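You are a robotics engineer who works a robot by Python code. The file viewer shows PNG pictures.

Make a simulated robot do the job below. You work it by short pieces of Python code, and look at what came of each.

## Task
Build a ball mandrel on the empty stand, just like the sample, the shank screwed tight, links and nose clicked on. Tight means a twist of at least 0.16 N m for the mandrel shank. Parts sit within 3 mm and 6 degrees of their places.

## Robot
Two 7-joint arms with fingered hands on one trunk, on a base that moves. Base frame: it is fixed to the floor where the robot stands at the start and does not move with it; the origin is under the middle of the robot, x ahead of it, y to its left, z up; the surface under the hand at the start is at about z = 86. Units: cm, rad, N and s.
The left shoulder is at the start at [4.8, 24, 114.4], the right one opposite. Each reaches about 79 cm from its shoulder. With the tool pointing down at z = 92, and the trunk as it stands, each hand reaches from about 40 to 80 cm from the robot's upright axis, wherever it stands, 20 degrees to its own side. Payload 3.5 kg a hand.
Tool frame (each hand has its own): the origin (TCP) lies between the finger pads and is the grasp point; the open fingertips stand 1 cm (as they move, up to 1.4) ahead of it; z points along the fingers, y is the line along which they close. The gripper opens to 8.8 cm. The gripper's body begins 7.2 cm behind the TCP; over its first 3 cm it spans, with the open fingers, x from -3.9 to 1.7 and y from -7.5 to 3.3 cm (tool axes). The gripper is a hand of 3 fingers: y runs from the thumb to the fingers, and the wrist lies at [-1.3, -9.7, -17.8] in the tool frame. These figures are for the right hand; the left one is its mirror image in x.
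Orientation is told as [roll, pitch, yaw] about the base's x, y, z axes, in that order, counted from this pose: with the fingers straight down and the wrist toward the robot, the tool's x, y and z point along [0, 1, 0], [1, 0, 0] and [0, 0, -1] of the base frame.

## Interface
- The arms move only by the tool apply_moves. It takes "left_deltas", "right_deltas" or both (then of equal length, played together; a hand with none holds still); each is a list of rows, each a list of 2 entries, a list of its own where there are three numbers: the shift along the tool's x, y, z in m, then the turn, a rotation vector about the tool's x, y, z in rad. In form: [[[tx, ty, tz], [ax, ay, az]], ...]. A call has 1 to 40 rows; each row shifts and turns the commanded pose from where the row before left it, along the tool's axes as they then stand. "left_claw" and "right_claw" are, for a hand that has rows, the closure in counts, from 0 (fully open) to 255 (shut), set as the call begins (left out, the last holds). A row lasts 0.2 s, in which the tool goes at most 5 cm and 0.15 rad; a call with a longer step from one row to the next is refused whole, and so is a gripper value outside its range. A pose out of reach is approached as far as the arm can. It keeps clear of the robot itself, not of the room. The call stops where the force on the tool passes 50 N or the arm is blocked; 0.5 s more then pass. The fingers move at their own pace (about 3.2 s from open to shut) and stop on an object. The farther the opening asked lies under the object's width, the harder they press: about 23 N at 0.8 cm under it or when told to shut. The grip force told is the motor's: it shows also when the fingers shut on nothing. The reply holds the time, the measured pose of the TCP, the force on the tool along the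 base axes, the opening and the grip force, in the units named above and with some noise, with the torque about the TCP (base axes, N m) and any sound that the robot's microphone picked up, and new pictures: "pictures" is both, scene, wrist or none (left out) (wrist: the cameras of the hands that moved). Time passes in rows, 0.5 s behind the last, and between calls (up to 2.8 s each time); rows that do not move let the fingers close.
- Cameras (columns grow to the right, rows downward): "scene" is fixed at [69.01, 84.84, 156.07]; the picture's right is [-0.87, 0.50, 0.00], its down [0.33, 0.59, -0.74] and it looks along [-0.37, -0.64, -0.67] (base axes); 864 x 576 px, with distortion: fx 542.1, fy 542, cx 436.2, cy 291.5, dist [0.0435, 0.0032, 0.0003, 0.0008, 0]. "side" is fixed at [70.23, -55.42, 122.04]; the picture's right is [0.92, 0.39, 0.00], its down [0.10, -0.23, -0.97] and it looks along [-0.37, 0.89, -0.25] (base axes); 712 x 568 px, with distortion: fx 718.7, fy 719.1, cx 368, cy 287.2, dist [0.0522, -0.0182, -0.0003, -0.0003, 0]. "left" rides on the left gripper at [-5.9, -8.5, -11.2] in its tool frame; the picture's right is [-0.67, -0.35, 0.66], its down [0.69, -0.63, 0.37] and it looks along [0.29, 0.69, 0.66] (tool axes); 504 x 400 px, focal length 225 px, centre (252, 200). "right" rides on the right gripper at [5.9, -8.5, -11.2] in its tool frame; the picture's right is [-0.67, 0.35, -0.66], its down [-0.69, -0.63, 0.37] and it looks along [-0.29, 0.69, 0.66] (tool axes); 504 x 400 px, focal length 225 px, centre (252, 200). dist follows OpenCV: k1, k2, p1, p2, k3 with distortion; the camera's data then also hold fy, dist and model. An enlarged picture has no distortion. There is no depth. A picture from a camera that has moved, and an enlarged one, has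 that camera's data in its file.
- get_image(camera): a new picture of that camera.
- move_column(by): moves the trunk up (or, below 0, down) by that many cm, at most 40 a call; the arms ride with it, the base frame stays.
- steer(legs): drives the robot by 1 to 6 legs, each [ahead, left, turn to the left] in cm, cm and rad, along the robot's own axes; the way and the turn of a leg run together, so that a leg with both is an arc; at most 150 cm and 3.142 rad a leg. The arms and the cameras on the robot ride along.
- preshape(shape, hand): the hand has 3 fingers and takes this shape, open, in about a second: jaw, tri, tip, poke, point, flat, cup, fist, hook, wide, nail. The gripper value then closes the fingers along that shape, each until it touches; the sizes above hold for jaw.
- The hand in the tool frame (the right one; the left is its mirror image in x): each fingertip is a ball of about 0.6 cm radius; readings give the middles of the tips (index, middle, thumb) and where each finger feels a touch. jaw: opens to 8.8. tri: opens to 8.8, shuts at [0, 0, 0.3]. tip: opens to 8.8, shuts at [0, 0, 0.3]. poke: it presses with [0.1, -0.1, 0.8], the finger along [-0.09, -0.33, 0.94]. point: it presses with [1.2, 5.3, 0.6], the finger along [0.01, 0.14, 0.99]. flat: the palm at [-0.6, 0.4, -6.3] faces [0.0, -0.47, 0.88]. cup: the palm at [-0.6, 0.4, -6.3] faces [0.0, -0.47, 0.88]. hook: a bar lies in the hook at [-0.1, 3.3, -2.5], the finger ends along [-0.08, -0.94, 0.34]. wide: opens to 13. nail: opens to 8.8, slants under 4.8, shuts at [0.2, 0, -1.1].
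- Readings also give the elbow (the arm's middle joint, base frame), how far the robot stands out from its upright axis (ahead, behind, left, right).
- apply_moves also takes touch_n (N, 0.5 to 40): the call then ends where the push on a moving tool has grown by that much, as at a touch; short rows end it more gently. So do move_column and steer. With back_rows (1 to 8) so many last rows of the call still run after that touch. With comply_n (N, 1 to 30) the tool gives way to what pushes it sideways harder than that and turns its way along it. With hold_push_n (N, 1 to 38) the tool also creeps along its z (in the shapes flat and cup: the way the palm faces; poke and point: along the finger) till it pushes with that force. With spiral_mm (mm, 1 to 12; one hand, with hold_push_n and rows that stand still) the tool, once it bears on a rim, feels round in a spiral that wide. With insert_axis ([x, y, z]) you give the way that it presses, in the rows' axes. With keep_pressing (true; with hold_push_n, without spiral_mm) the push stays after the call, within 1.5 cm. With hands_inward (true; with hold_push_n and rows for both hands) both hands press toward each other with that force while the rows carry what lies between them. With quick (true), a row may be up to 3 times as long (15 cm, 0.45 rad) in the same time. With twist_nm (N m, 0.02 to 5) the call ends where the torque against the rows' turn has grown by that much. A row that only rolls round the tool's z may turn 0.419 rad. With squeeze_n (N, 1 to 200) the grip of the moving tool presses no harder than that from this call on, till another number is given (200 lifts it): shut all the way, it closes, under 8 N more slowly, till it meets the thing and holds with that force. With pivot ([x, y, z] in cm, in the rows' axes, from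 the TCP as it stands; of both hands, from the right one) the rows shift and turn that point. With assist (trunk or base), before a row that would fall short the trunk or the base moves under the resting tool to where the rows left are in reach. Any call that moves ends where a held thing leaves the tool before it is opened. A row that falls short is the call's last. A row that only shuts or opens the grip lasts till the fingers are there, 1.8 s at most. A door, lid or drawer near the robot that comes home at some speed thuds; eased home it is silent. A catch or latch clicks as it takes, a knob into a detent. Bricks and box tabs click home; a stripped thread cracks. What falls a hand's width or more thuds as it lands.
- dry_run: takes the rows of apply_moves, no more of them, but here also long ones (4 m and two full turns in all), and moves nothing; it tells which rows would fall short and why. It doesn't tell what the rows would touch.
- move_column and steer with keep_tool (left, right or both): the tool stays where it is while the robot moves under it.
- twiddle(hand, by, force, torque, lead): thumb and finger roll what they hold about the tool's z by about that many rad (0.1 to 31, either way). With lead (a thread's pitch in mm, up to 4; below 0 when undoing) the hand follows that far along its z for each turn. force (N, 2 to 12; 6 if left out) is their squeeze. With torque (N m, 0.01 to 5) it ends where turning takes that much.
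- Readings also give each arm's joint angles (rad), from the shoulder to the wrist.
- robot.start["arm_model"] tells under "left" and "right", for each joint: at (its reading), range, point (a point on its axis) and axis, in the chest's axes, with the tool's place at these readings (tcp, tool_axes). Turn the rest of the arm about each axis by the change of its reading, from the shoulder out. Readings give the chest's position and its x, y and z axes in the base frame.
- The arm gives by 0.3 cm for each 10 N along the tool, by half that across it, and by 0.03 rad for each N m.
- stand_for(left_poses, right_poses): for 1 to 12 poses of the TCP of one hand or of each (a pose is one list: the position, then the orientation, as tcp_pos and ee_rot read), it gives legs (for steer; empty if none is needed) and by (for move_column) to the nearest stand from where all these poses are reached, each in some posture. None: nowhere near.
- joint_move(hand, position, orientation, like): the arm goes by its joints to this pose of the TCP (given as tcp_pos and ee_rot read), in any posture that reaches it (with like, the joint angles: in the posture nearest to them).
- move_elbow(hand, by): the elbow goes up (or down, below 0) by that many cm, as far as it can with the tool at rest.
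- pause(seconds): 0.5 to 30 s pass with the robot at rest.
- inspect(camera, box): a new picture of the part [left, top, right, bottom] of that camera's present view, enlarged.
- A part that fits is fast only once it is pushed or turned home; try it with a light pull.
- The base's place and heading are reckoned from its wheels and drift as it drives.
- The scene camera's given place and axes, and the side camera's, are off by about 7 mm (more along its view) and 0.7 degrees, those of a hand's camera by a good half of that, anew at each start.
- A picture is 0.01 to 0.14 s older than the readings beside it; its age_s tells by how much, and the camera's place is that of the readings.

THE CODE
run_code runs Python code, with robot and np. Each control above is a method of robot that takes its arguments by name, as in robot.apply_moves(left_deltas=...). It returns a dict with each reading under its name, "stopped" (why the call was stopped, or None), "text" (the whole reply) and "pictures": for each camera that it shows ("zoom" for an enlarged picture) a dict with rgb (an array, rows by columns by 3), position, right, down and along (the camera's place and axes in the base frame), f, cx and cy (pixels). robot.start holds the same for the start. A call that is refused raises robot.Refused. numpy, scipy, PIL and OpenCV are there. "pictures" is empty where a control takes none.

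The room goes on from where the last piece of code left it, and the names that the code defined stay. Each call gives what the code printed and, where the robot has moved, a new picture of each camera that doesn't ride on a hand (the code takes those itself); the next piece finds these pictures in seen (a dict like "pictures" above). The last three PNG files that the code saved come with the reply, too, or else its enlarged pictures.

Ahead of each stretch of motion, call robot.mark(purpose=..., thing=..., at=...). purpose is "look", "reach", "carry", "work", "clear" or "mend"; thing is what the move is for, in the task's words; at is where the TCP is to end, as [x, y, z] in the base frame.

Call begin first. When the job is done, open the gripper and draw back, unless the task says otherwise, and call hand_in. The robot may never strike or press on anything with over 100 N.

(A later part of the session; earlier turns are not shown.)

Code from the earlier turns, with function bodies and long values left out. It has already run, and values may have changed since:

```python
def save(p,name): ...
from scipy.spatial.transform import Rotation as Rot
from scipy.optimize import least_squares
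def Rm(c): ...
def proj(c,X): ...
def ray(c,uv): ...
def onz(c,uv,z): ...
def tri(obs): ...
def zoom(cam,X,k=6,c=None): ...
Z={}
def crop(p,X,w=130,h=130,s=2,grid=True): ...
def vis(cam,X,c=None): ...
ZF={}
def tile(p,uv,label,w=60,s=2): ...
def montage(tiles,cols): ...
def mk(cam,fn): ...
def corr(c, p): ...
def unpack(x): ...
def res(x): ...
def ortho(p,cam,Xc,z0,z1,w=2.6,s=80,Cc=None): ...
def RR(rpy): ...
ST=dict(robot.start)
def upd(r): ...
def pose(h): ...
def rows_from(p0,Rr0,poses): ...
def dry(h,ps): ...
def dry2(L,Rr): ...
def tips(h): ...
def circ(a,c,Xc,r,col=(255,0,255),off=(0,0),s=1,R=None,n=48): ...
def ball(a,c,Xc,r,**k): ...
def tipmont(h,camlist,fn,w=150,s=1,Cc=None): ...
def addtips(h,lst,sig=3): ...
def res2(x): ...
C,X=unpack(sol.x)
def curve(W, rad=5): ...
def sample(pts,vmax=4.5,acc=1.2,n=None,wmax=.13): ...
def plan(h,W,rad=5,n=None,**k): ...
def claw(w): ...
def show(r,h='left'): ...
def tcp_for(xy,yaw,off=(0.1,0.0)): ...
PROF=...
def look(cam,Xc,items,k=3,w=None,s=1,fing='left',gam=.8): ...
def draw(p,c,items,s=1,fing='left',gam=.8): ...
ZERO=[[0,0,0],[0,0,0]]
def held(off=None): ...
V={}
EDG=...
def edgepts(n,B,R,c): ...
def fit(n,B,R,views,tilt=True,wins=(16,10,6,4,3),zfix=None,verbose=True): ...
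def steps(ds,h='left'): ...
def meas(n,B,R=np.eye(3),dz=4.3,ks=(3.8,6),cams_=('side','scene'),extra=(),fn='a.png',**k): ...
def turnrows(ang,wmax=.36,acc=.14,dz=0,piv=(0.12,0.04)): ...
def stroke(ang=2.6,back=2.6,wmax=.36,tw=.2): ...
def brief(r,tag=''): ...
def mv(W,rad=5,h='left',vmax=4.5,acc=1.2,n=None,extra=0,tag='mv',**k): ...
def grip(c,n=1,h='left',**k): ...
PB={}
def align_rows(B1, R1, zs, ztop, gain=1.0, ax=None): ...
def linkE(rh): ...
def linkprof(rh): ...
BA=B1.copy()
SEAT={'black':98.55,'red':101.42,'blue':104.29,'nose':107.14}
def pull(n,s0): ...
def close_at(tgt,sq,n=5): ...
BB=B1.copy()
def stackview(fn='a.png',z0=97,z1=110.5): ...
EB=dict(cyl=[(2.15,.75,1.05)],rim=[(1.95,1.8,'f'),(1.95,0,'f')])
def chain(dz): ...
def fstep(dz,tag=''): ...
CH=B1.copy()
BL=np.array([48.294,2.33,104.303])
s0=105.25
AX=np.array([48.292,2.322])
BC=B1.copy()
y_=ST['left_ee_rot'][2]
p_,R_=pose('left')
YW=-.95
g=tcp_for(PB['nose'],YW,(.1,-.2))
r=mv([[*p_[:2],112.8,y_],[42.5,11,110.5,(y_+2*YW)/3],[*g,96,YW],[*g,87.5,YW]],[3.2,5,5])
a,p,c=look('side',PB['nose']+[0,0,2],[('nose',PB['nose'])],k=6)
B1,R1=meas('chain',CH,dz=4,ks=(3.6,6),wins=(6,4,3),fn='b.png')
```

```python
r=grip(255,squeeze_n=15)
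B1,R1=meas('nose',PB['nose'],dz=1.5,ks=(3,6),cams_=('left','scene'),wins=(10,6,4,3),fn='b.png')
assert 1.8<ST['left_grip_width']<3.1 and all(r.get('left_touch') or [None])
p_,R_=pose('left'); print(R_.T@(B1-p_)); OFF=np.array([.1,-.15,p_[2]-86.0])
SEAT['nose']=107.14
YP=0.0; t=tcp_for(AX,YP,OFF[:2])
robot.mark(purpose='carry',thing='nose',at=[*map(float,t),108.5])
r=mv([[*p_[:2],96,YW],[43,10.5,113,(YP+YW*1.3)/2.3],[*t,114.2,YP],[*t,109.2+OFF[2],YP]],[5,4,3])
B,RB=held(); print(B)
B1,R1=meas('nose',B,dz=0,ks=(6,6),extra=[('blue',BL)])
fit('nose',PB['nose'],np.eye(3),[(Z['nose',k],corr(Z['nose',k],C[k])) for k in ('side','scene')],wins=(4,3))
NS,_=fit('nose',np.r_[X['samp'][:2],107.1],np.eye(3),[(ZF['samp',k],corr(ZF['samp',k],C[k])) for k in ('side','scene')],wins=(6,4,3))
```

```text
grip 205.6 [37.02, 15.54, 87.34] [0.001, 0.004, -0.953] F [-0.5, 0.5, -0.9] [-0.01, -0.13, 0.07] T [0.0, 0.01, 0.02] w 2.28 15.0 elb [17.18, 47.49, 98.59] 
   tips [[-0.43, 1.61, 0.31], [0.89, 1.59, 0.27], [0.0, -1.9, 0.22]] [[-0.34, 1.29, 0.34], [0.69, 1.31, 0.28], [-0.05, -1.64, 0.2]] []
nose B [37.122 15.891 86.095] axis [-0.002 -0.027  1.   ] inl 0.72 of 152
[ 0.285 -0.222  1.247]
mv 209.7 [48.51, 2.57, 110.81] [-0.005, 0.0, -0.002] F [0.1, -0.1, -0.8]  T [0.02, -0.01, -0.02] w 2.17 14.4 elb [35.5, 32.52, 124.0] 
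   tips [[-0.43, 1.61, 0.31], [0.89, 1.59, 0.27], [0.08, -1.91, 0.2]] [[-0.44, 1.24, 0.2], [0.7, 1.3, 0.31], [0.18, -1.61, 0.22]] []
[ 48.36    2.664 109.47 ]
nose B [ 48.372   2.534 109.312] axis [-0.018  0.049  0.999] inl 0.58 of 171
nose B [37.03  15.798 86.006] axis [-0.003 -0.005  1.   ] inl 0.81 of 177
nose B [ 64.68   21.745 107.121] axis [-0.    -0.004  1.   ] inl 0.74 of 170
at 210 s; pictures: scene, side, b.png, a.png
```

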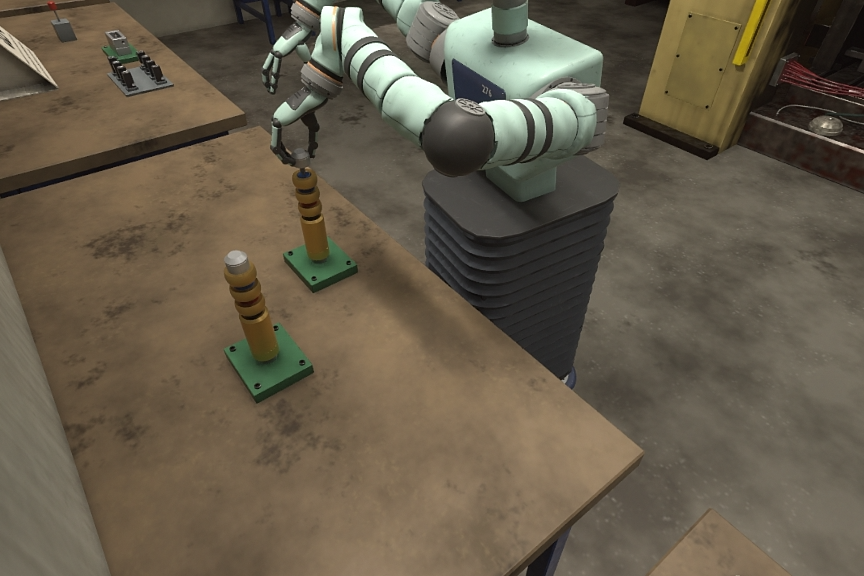

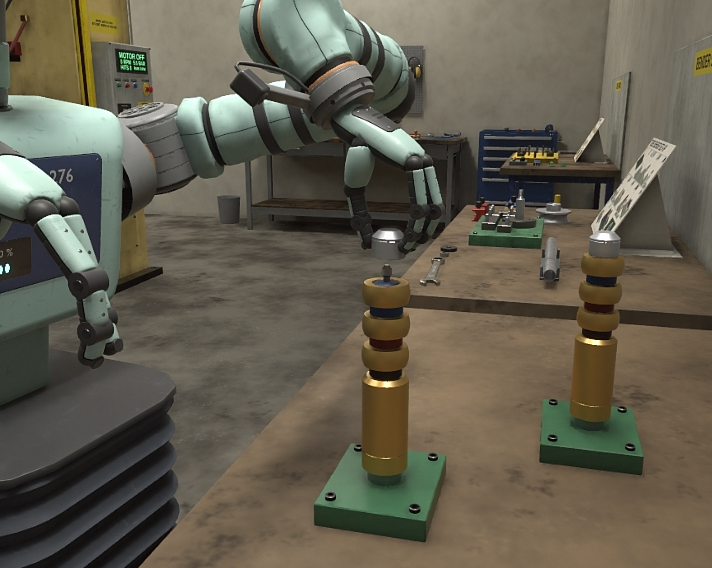

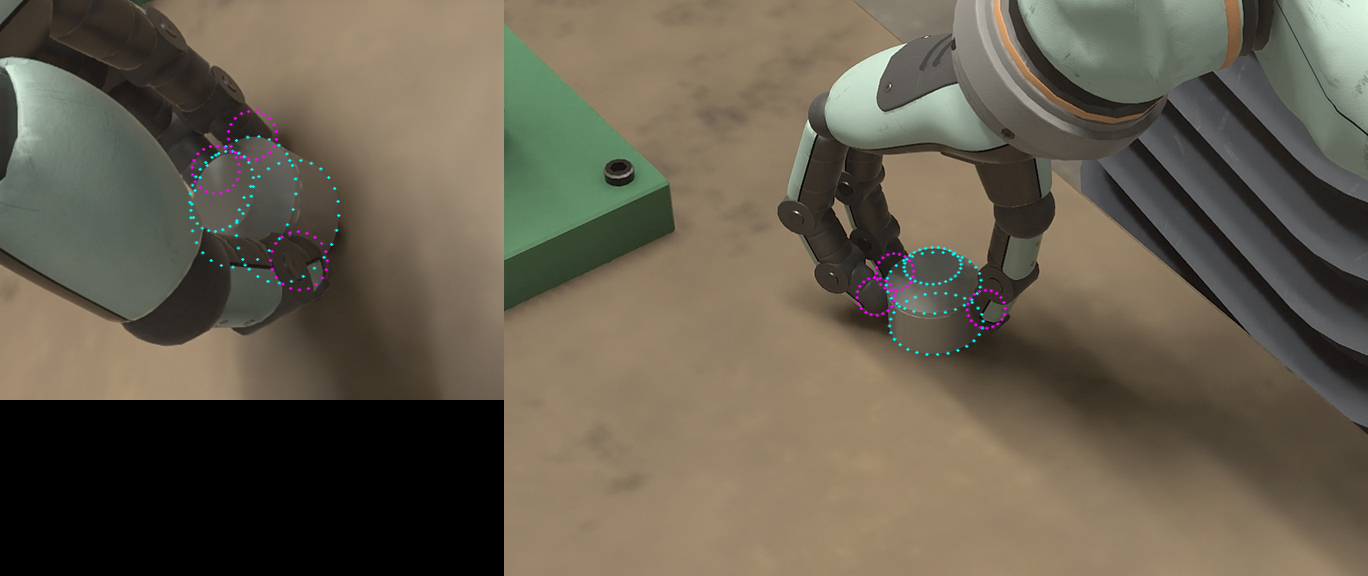

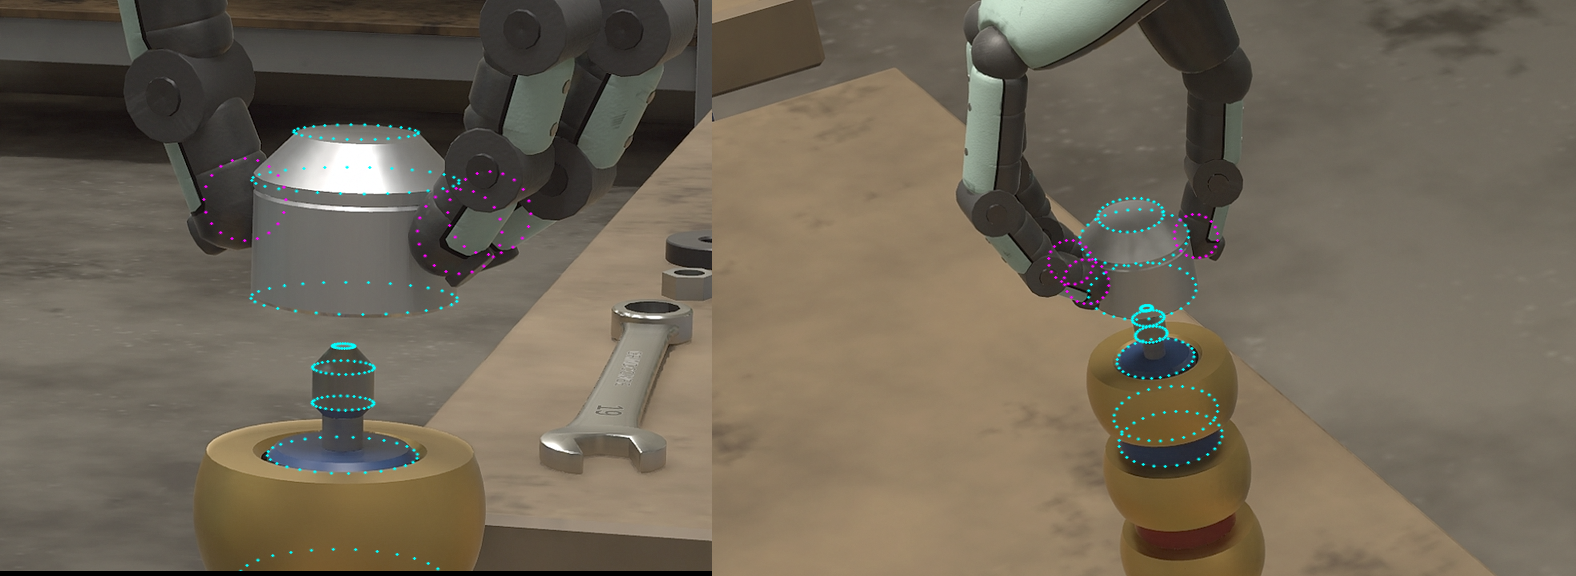

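```python
def closeup(n,B,R,fn='a.png',dz=1.2):
    ims=[]
    for k,s,w in (('side',3,133),('scene',5,80)):
        p,c=V[k]; t_,o=tile(p,proj(c,B+[0,0,dz])[0],k,w=w,s=s)
        t_=np.clip((t_.astype(float)-50)*(2.8 if k=='scene' else 1.8),0,255).astype(np.uint8)
        for rr_,z in PROF[n]: circ(t_,c,B+R[:,2]*z,rr_,off=o,s=s,n=24,col=(0,255,255),R=R)
        ims.append(t_[:798,:798])
    save(np.hstack(ims),fn)
B2,R2=fit('nose',B1-[0,0,.04],np.eye(3),[V['side'],V['scene']],wins=(5,4,3,2))
B3,R3=fit('nose',B1-[0,0,.04],np.eye(3),[V['side'],V['scene']],wins=(5,4,3,2),tilt=False)
closeup('nose',B2,R2)
```

```text
nose B [ 48.331   2.625 109.264] axis [ 0.01  -0.03   0.999] inl 0.81 of 137
nose B [ 48.342   2.617 109.31 ] axis [0. 0. 1.] inl 0.77 of 150
at 210 s; pictures: a.png
```

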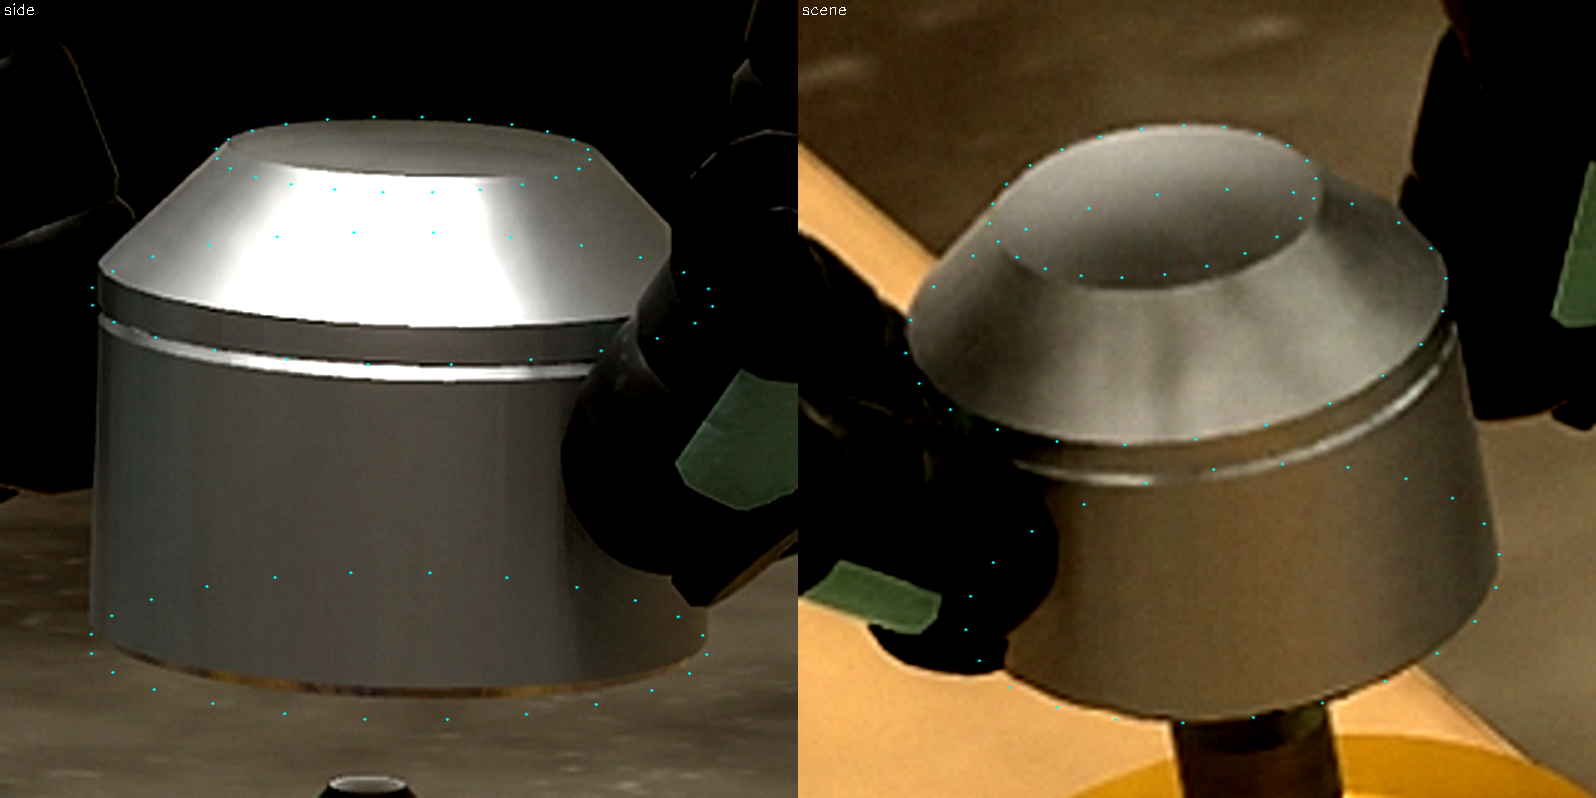

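```python
def rimfit(pts,Bc,B,dz=1.2):
    t=np.linspace(0,2*np.pi,720); data=[]
    for k,s,w,x0 in (('side',3,133,0),('scene',5,80,798)):
        p,c=V[k]; _,o=tile(p,proj(c,Bc+[0,0,dz])[0],k,w=w,s=s)
        for i,uv in pts[k]: data.append((c,i,(np.array(uv)-[x0,0]+.5)/s-.5+o))
    def f(x):
        R=Rot.from_rotvec([x[3],x[4],0]).as_matrix(); rims=[(1.5,x[5]),(1.5,x[6]),(.9,2.42)]; r=[]
        for c,i,uv in data:
            rr_,z=rims[i]; r.append(np.linalg.norm(proj(c,x[:3]+np.c_[rr_*np.cos(t),rr_*np.sin(t),z+0*t]@R.T)-uv,axis=1).min())
        return np.r_[r,(x[5]-.02)/.02,(x[6]-1.76)/.03]
    s_=least_squares(f,np.r_[B,0,0,.02,1.76],diff_step=None,x_scale=.05); print(s_.x,np.abs(s_.fun).max())
    return s_.x[:3],Rot.from_rotvec([s_.x[3],s_.x[4],0]).as_matrix(),s_.x[5:]
pts={'side':[(2,(228,143)),(2,(592,153)),(2,(410,120)),(2,(410,176)),(2,(300,168)),(2,(520,175)),(1,(99,262)),(1,(400,326)),(1,(200,305)),(1,(600,320)),(0,(91,622)),(0,(707,640)),(0,(400,688)),(0,(200,668)),(0,(600,678))],
'scene':[(2,(1185,124)),(2,(1130,290)),(2,(993,225)),(2,(1323,188)),(1,(910,325)),(1,(1125,443)),(1,(1447,280)),(1,(1330,404)),(0,(1200,715)),(0,(1498,565)),(0,(1400,668)),(0,(1060,696))]}
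B4,R4,zz=rimfit(pts,B2,B1); print(B4,R4[:,2])
PROF['nose']=[(1.5,zz[0]),(1.5,zz[1]),(.9,2.42)]
EDG['nose']=dict(cyl=[(1.5,.1,1.65)],rim=[(1.5,zz[0],'f'),(1.5,zz[1],'f'),(.9,2.42,'a')])
B5,R5=fit('nose',B4,R4,[V['side'],V['scene']],wins=(3,2))
closeup('nose',B5,R5)
```

```text
[ 48.335   2.617 109.288  -0.019   0.01    0.061   1.797] 2.043844441931534
[ 48.335   2.617 109.288] [0.01  0.019 1.   ]
nose B [ 48.337   2.601 109.285] axis [0.01  0.025 1.   ] inl 0.94 of 175
at 210 s; pictures: a.png
```

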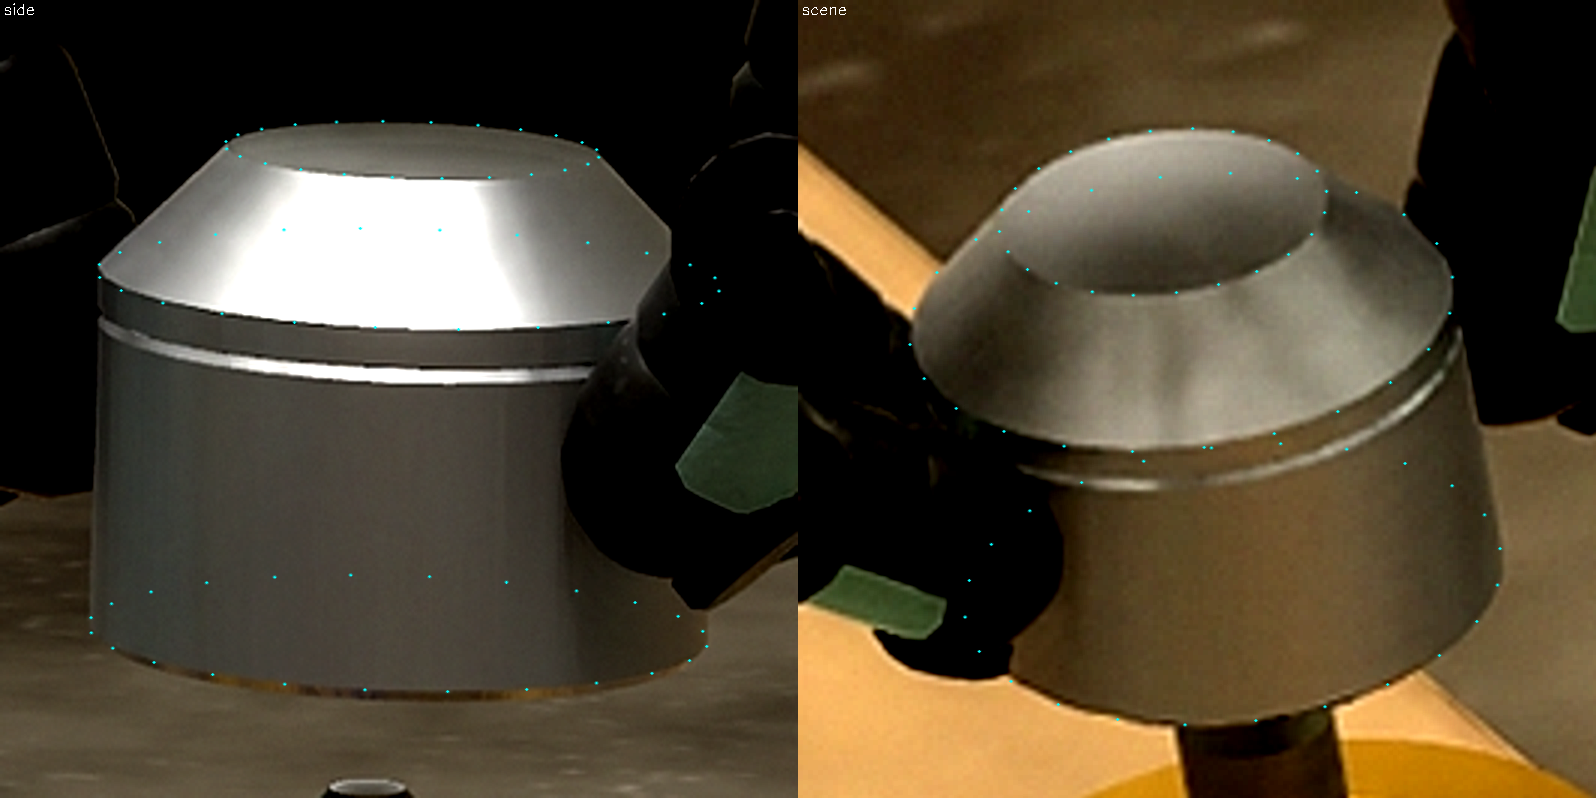

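```python
def measnose(B,R=np.eye(3),fn='a.png'):
    for cam in ('side','scene'):
        a,p,c=look(cam,np.array(B)+[0,0,.5],[],k=6); V[cam]=(p,c)
    import io,contextlib
    best=None
    for dy in (-.08,0,.08):
        for dz in (-.1,0,.1):
            f=io.StringIO()
            with contextlib.redirect_stdout(f): b,Rb=fit('nose',np.array(B)+[0,dy,dz],R,[V['side'],V['scene']],wins=(7,5,3,2))
            w=f.getvalue().split(); sc=float(w[-3])*int(w[-1])
            if best is None or sc>best[0]: best=(sc,b,Rb,f.getvalue())
    print(best[3].strip()); closeup('nose',best[1],best[2],fn); return best[1],best[2]
s0=107.15
p_,R_=pose('left')
r=brief(robot.apply_moves(left_deltas=align_rows(B5,R5,s0+np.array([1.45]),s0+1.65)))
B1,R1=measnose(np.r_[AX,s0+1.48],fn='b.png')
assert np.linalg.norm(B1[:2]-AX)<.2 and R1[2,2]>.999
r=brief(robot.apply_moves(left_deltas=align_rows(B1,R1,s0+np.array([.9,.6,.35,.15,.03]),s0+1.15,gain=.5)+[ZERO]*2,touch_n=5))
B1,R1=measnose(np.r_[AX,s0+.12])
```

```text
210.5 [48.53, 2.13, 110.04] [0.02, -0.007, -0.002] F [-0.1, -0.1, -0.8]  T [0.03, -0.02, -0.01] w 2.17 15.4 elb [35.47, 31.59, 124.0] 
   tips [[-0.43, 1.61, 0.31], [0.89, 1.59, 0.27], [0.09, -1.84, 0.19]] [[-0.45, 1.32, 0.29], [0.68, 1.26, 0.29], [0.13, -1.61, 0.29]] []
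nose B [ 48.338   2.304 108.623] axis [0.004 0.004 1.   ] inl 0.94 of 176
 212.5 [48.38, 2.15, 108.84] [0.028, -0.01, -0.002] F [1.3, 0.5, 0.7] [0.37, -0.12, 1.3] T [0.05, -0.02, 0.02] w 2.17 15.1 elb [35.76, 31.58, 123.34] 
   tips [[-0.43, 1.61, 0.31], [0.89, 1.59, 0.27], [0.09, -1.84, 0.19]] [[-0.35, 1.3, 0.35], [0.72, 1.24, 0.27], [-0.02, -1.63, 0.16]] []
nose B [ 48.261   2.329 107.242] axis [-0.004 -0.001  1.   ] inl 0.97 of 181
at 213 s; pictures: scene, side, b.png, a.png
```

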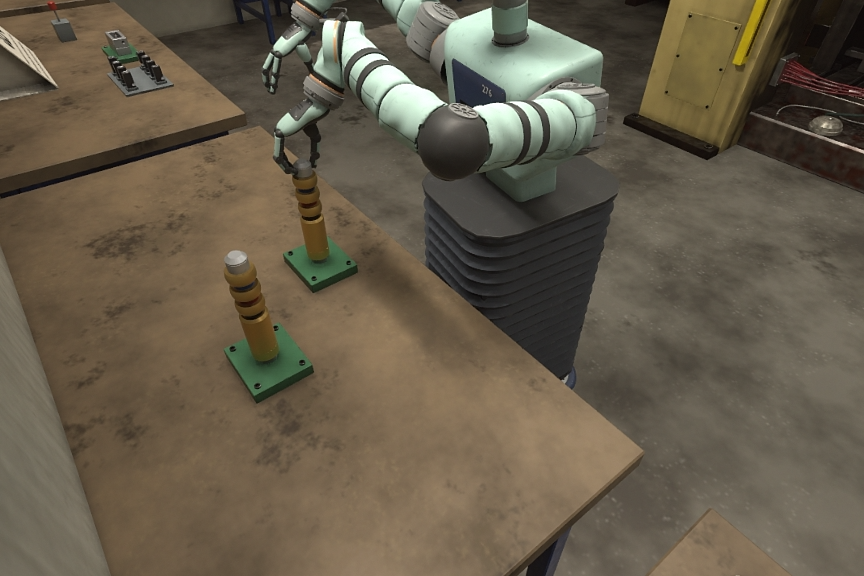

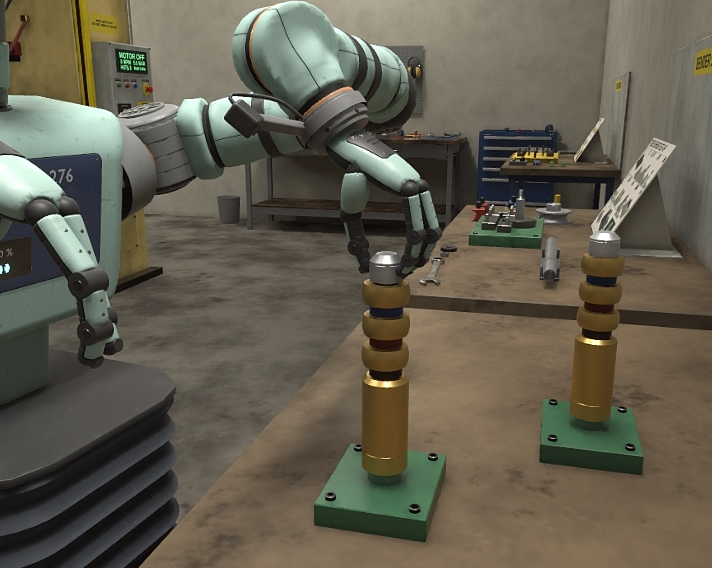

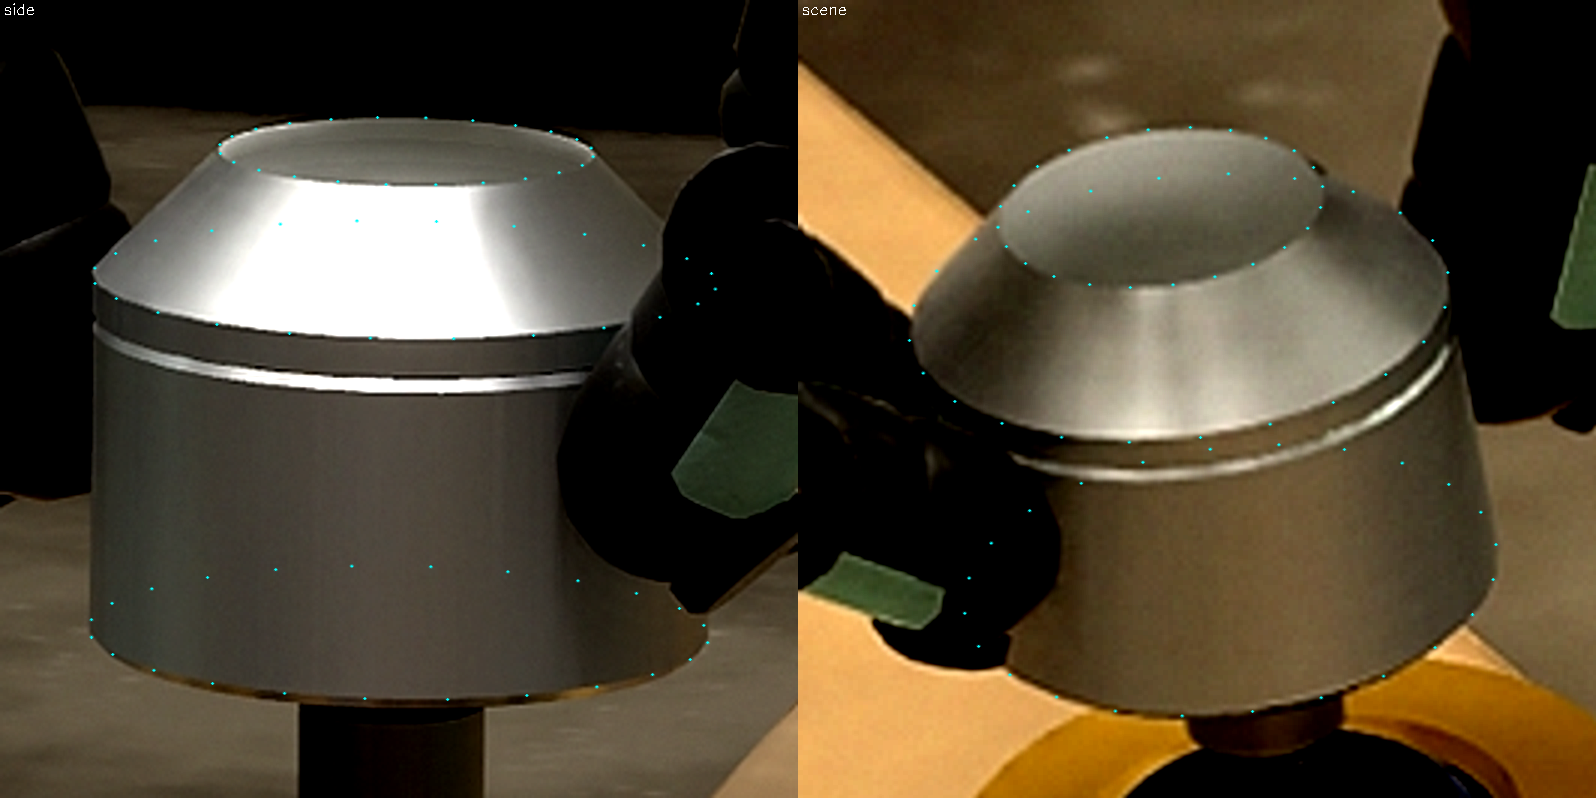

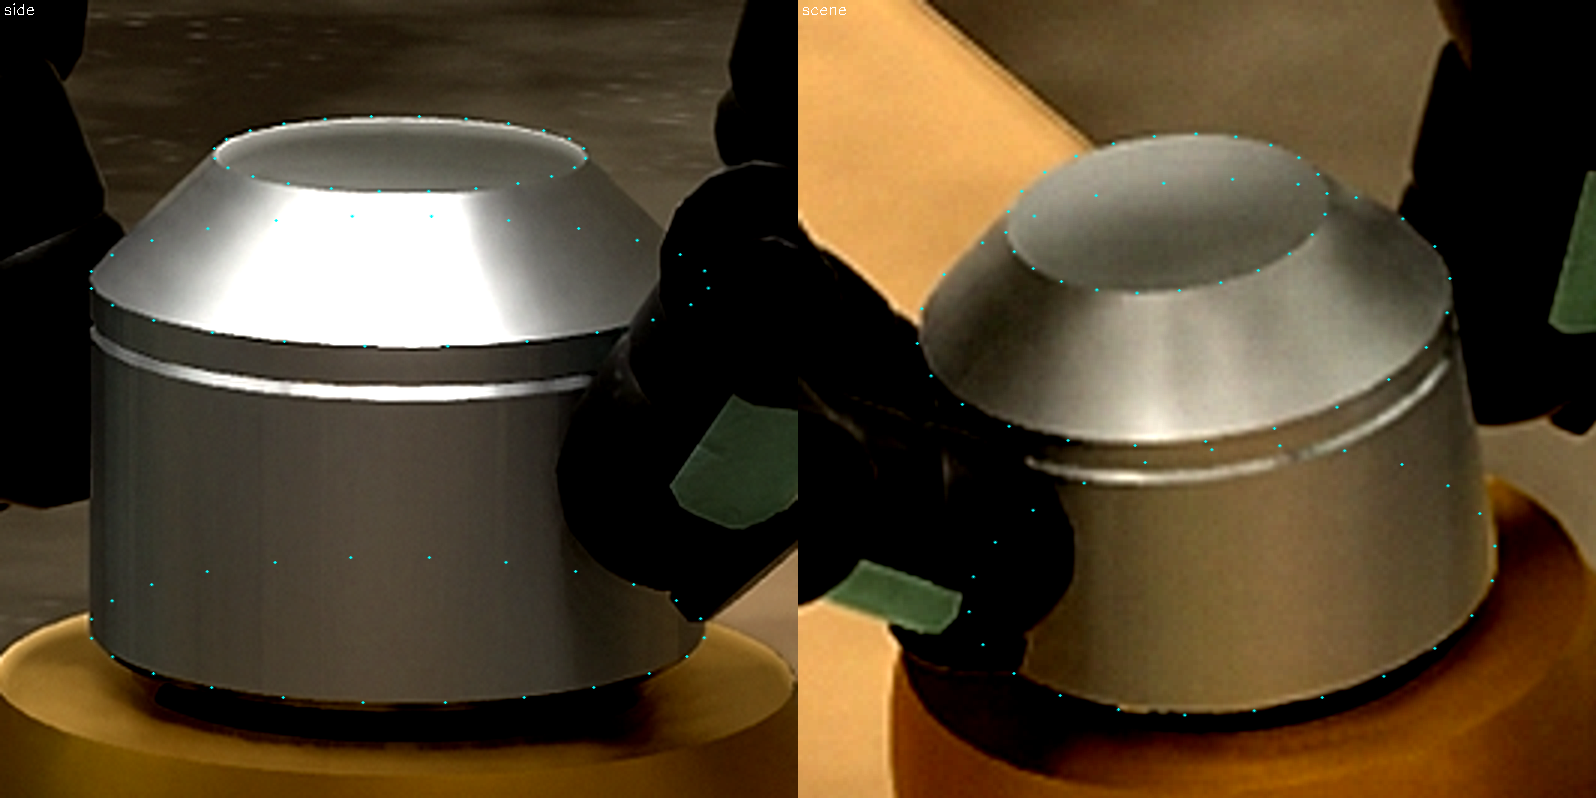

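```python
robot.mark(purpose='work',thing='nose',at=[48.42,2.15,108.65])
for i in range(5):
    r=fstep(-.25 if i==0 else -.15)
    B1,R1=measnose(np.r_[AX,s0+.03])
    if 'heard' in r['text'] or B1[2]<107.15 or np.abs(ST['left_mean force'][:2]).max()>1.5: break
```

```text
213.6 [48.41, 1.99, 108.65] [0.028, -0.012, -0.002] F [-1.3, 0.6, 5.0] [-0.65, 0.6, 5.69] T [-0.01, 0.01, 0.02] w 2.17 15.3 elb [35.58, 31.45, 123.37] 
   tips [[-0.43, 1.61, 0.31], [0.89, 1.59, 0.27], [0.09, -1.84, 0.19]] [[-0.39, 1.35, 0.31], [0.68, 1.21, 0.31], [-0.08, -1.57, 0.17]] []
nose B [ 48.294   2.314 107.229] axis [-0.002 -0.007  1.   ] inl 0.97 of 177
 214.7 [48.39, 2.03, 108.61] [0.027, -0.014, -0.001] F [0.1, -0.3, 7.5] [0.04, -1.05, 7.96] T [0.01, 0.03, 0.01] w 2.18 15.0 elb [35.37, 31.67, 123.07] 
   tips [[-0.43, 1.61, 0.31], [0.89, 1.59, 0.27], [0.09, -1.84, 0.19]] [[-0.36, 1.34, 0.25], [0.8, 1.26, 0.27], [0.08, -1.62, 0.2]] []
nose B [ 48.283   2.355 107.223] axis [-0.004  0.002  1.   ] inl 0.98 of 179
 215.8 [48.49, 2.23, 108.45] [0.027, -0.014, -0.001] F [1.5, -0.6, 7.6] [1.99, -0.82, 7.9] T [0.02, 0.01, -0.01] w 2.18 14.7 elb [35.64, 31.65, 123.09] 
   tips [[-0.43, 1.61, 0.31], [0.89, 1.59, 0.27], [0.09, -1.84, 0.19]] [[-0.37, 1.29, 0.25], [0.71, 1.33, 0.32], [0.11, -1.54, 0.24]] ['heard: snap, pop']
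nose B [ 48.28    2.318 107.119] axis [-0.008  0.003  1.   ] inl 0.98 of 176
at 216 s; pictures: scene, side, a.png
```

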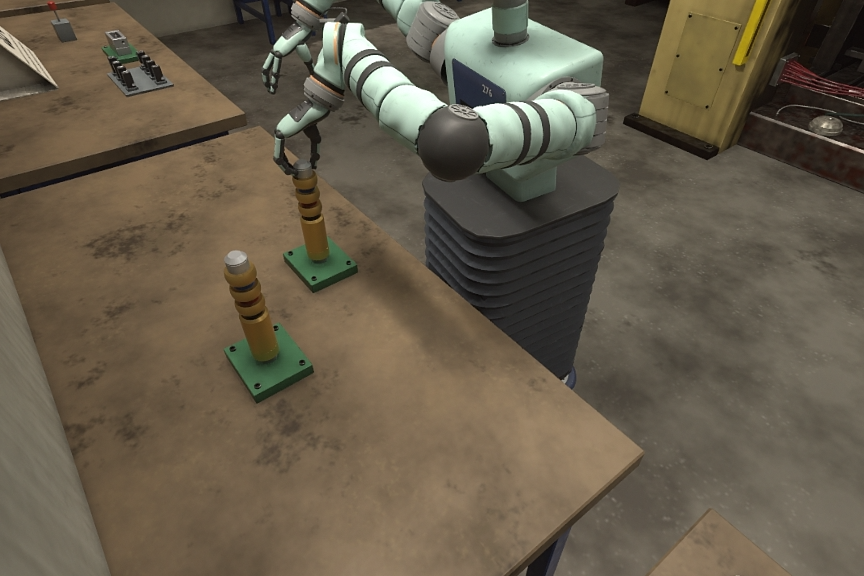

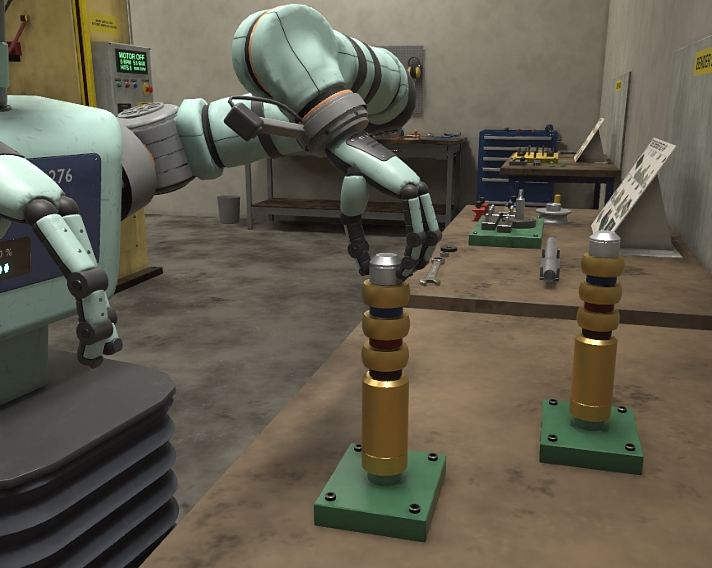

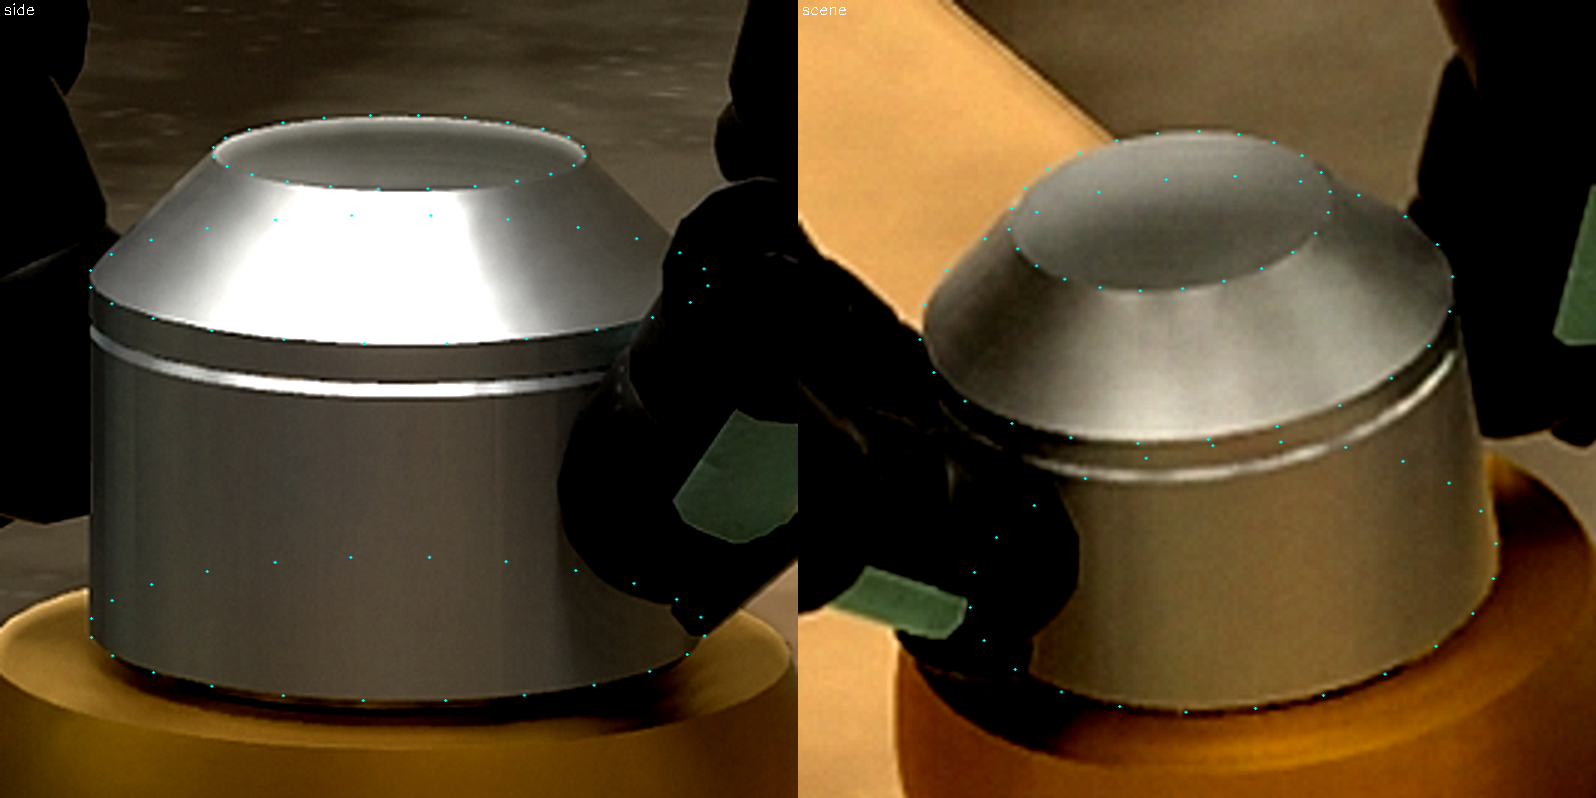

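```python
NB,NR=B1,R1
EDG['chain']=dict(cyl=[(1.5,.05,.7),(1.5,2.93,3.55),(1.5,5.8,6.45)],rim=[(1.5,0,'f'),(1.5,2.877,'f'),(1.5,5.752,'f')]); PROF['chain']=[(r_,z) for r_,z,m in EDG['chain']['rim']]
EF=dict(cyl=[(1.5,.05,.7),(1.5,.08,.66)],rim=[(1.5,0,'f')])
def survey(dz=0):
    out={}
    for nm,E_,b in (('black',EF,np.r_[AX,98.55]),('ball1',EB,BA),('red',EF,np.r_[AX,101.43]),('ball2',EB,BB),('blue',EF,np.r_[AX,104.3]),('ball3',EB,BC)):
        vv=[look(k,b+[0,0,.5+dz],[],k=6)[1:] for k in ('side','scene')]
        print(nm,end=' '); out[nm]=fit(E_,b+[0,0,dz],np.eye(3),vv,wins=(12,8,4,3) if E_ is EB else (5,4,3),tilt=False)[0]
    return out
o=survey(); print(BA,BB,BC)
B1,R1=meas('chain',CH,dz=5,ks=(3.4,6),wins=(6,4,3),fn='b.png')
stackview()
```

```text
black part B [48.288  2.306 98.526] axis [0. 0. 1.] inl 0.77 of 60
ball1 part B [48.22   2.33  99.489] axis [0. 0. 1.] inl 0.99 of 134
red part B [ 48.28    2.33  101.425] axis [0. 0. 1.] inl 0.92 of 64
ball2 part B [ 48.246   2.375 102.367] axis [0. 0. 1.] inl 0.96 of 131
blue part B [ 48.271   2.337 104.304] axis [0. 0. 1.] inl 0.94 of 66
ball3 part B [ 48.218   2.36  105.246] axis [0. 0. 1.] inl 0.95 of 130
[48.251  2.338 99.497] [ 48.257   2.361 102.375] [ 48.231   2.358 105.257]
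chain B [48.282  2.321 98.533] axis [-0.002 -0.003  1.   ] inl 0.89 of 155
at 216 s; pictures: b.png, a.png
```

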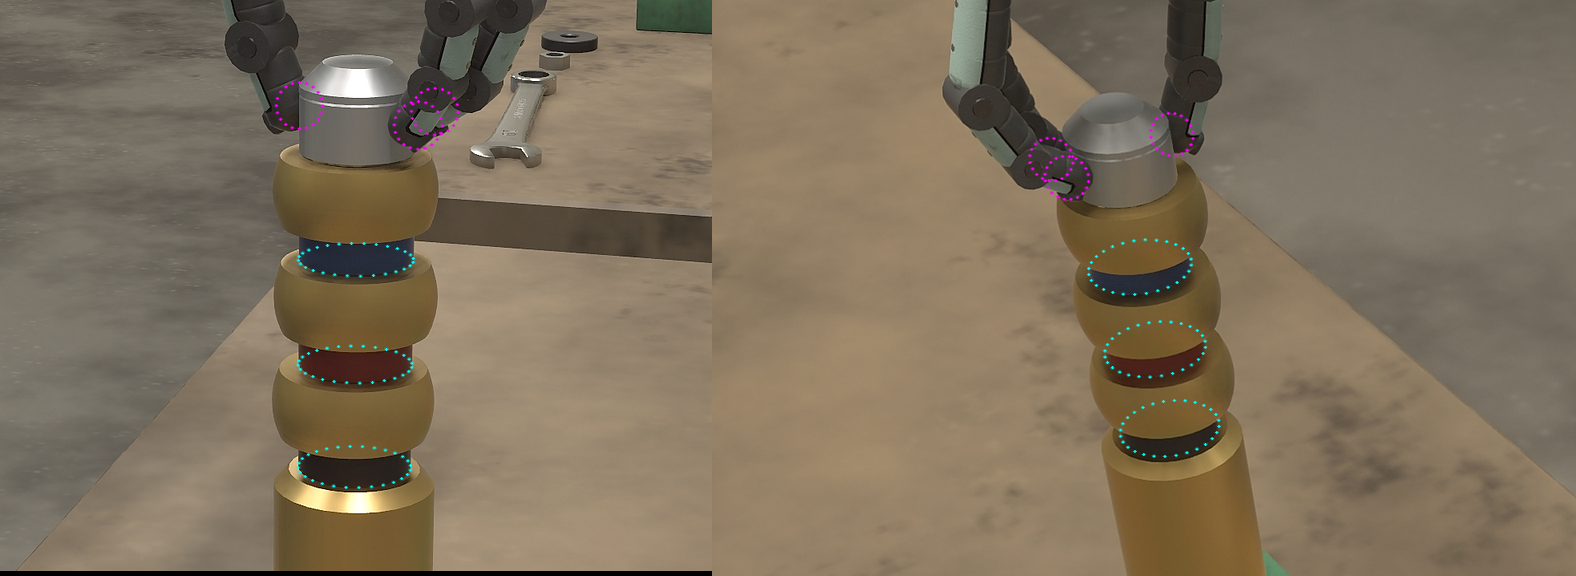

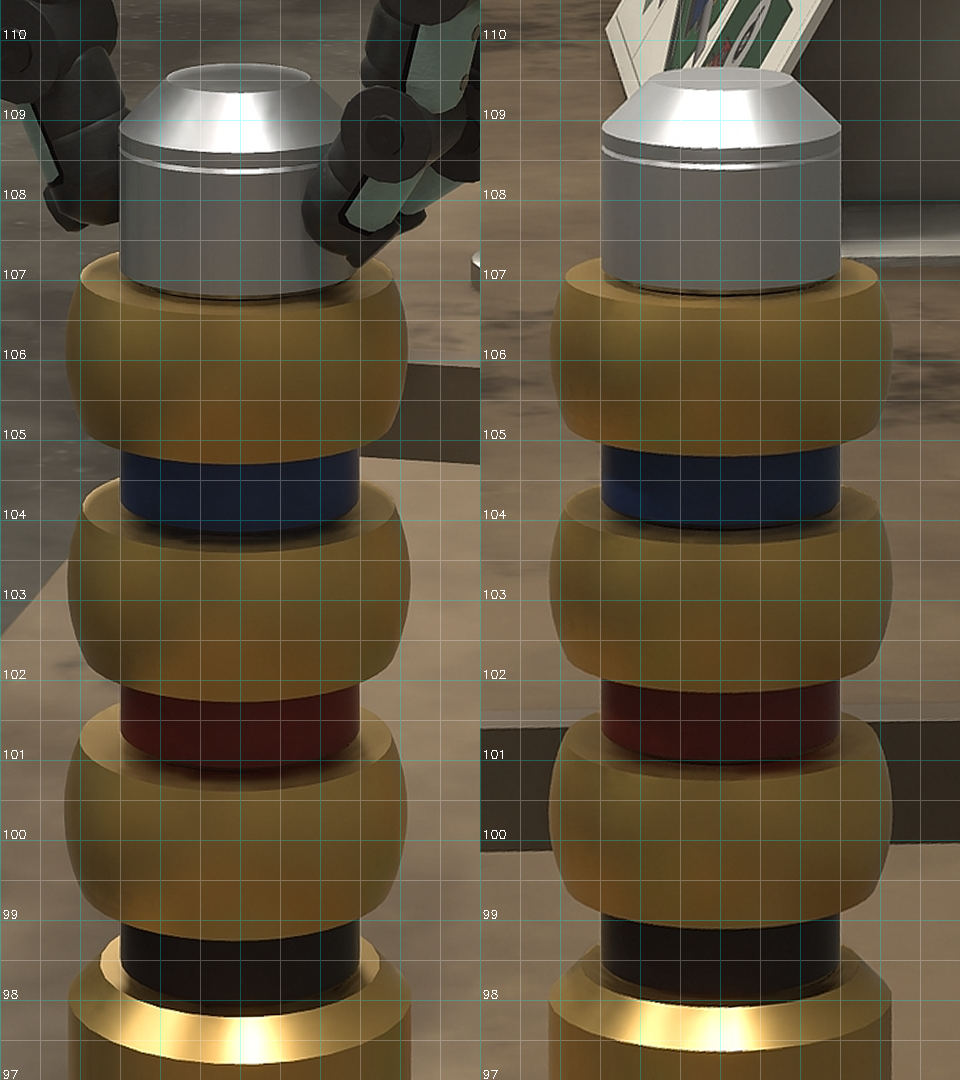

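```python
robot.mark(purpose='work',thing='nose',at=[48.45,2.15,108.9])
r=brief(robot.apply_moves(left_deltas=steps([[.02,0,.14]]*2)+[ZERO]*3))
for i in range(4):
    if 'heard' in r['text'] or np.abs(ST['left_mean force'][:2]).max()>1.6 or ST['left_mean force'][2]<-8.5: break
    r=fstep(float(np.clip((ST['left_mean force'][2]+9.3)/20,.08,.27)))
    NB,NR=measnose(np.r_[AX,107.2])
    if NB[2]>107.17: break
o=survey()
```

```text
216.9 [48.52, 2.23, 108.49] [0.027, -0.012, -0.002] F [1.2, -1.2, 4.3] [0.39, -0.85, 3.28] T [-0.03, 0.04, 0.01] w 2.18 14.5 elb [35.77, 31.7, 123.04] 
   tips [[-0.43, 1.61, 0.31], [0.89, 1.59, 0.27], [0.09, -1.84, 0.19]] [[-0.39, 1.34, 0.36], [0.8, 1.24, 0.33], [0.05, -1.61, 0.19]] []
 218.4 [48.43, 2.14, 108.62] [0.027, -0.011, 0.0] F [0.9, -0.6, -1.5] [0.44, 0.02, -1.53] T [-0.03, 0.0, 0.04] w 2.12 14.9 elb [35.54, 31.5, 123.4] 
   tips [[-0.43, 1.61, 0.31], [0.89, 1.59, 0.27], [0.15, -1.9, 0.18]] [[-0.43, 1.31, 0.31], [0.8, 1.31, 0.26], [0.14, -1.63, 0.21]] []
nose B [ 48.304   2.298 107.119] axis [-0.004  0.002  1.   ] inl 0.95 of 176
 219.6 [48.52, 2.15, 108.77] [0.027, -0.011, -0.002] F [-1.4, 0.2, -6.9] [-0.09, 0.17, -7.53] T [0.0, 0.0, 0.03] w 2.05 14.9 elb [35.84, 31.05, 123.59] 
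   tips [[-0.43, 1.61, 0.31], [0.86, 1.66, 0.37], [0.11, -2.04, 0.17]] [[-0.42, 1.2, 0.28], [0.8, 1.31, 0.28], [0.23, -1.62, 0.18]] []
nose B [ 48.345   2.297 107.123] axis [-0.003 -0.001  1.   ] inl 0.97 of 178
 220.7 [48.39, 2.09, 108.83] [0.027, -0.011, -0.002] F [-0.2, -0.8, -7.3] [-0.37, 0.27, -7.48] T [0.02, -0.03, 0.0] w 1.97 15.3 elb [35.67, 31.49, 123.59] 
   tips [[-0.49, 1.5, 0.33], [0.86, 1.66, 0.37], [-0.01, -2.01, 0.38]] [[-0.36, 1.22, 0.32], [0.69, 1.18, 0.38], [0.1, -1.59, 0.32]] []
nose B [ 48.278   2.238 107.251] axis [-0.01  -0.002  1.   ] inl 0.98 of 177
black part B [48.358  2.17  98.571] axis [0. 0. 1.] inl 0.58 of 65
ball1 part B [48.238  2.275 99.619] axis [0. 0. 1.] inl 0.94 of 133
red part B [ 48.256   2.385 101.353] axis [0. 0. 1.] inl 0.67 of 60
ball2 part B [ 48.255   2.302 102.497] axis [0. 0. 1.] inl 0.95 of 133
blue part B [ 48.317   2.152 104.327] axis [0. 0. 1.] inl 0.59 of 68
ball3 part B [ 48.217   2.274 105.375] axis [0. 0. 1.] inl 0.95 of 130
at 221 s; pictures: scene, side, a.png
```

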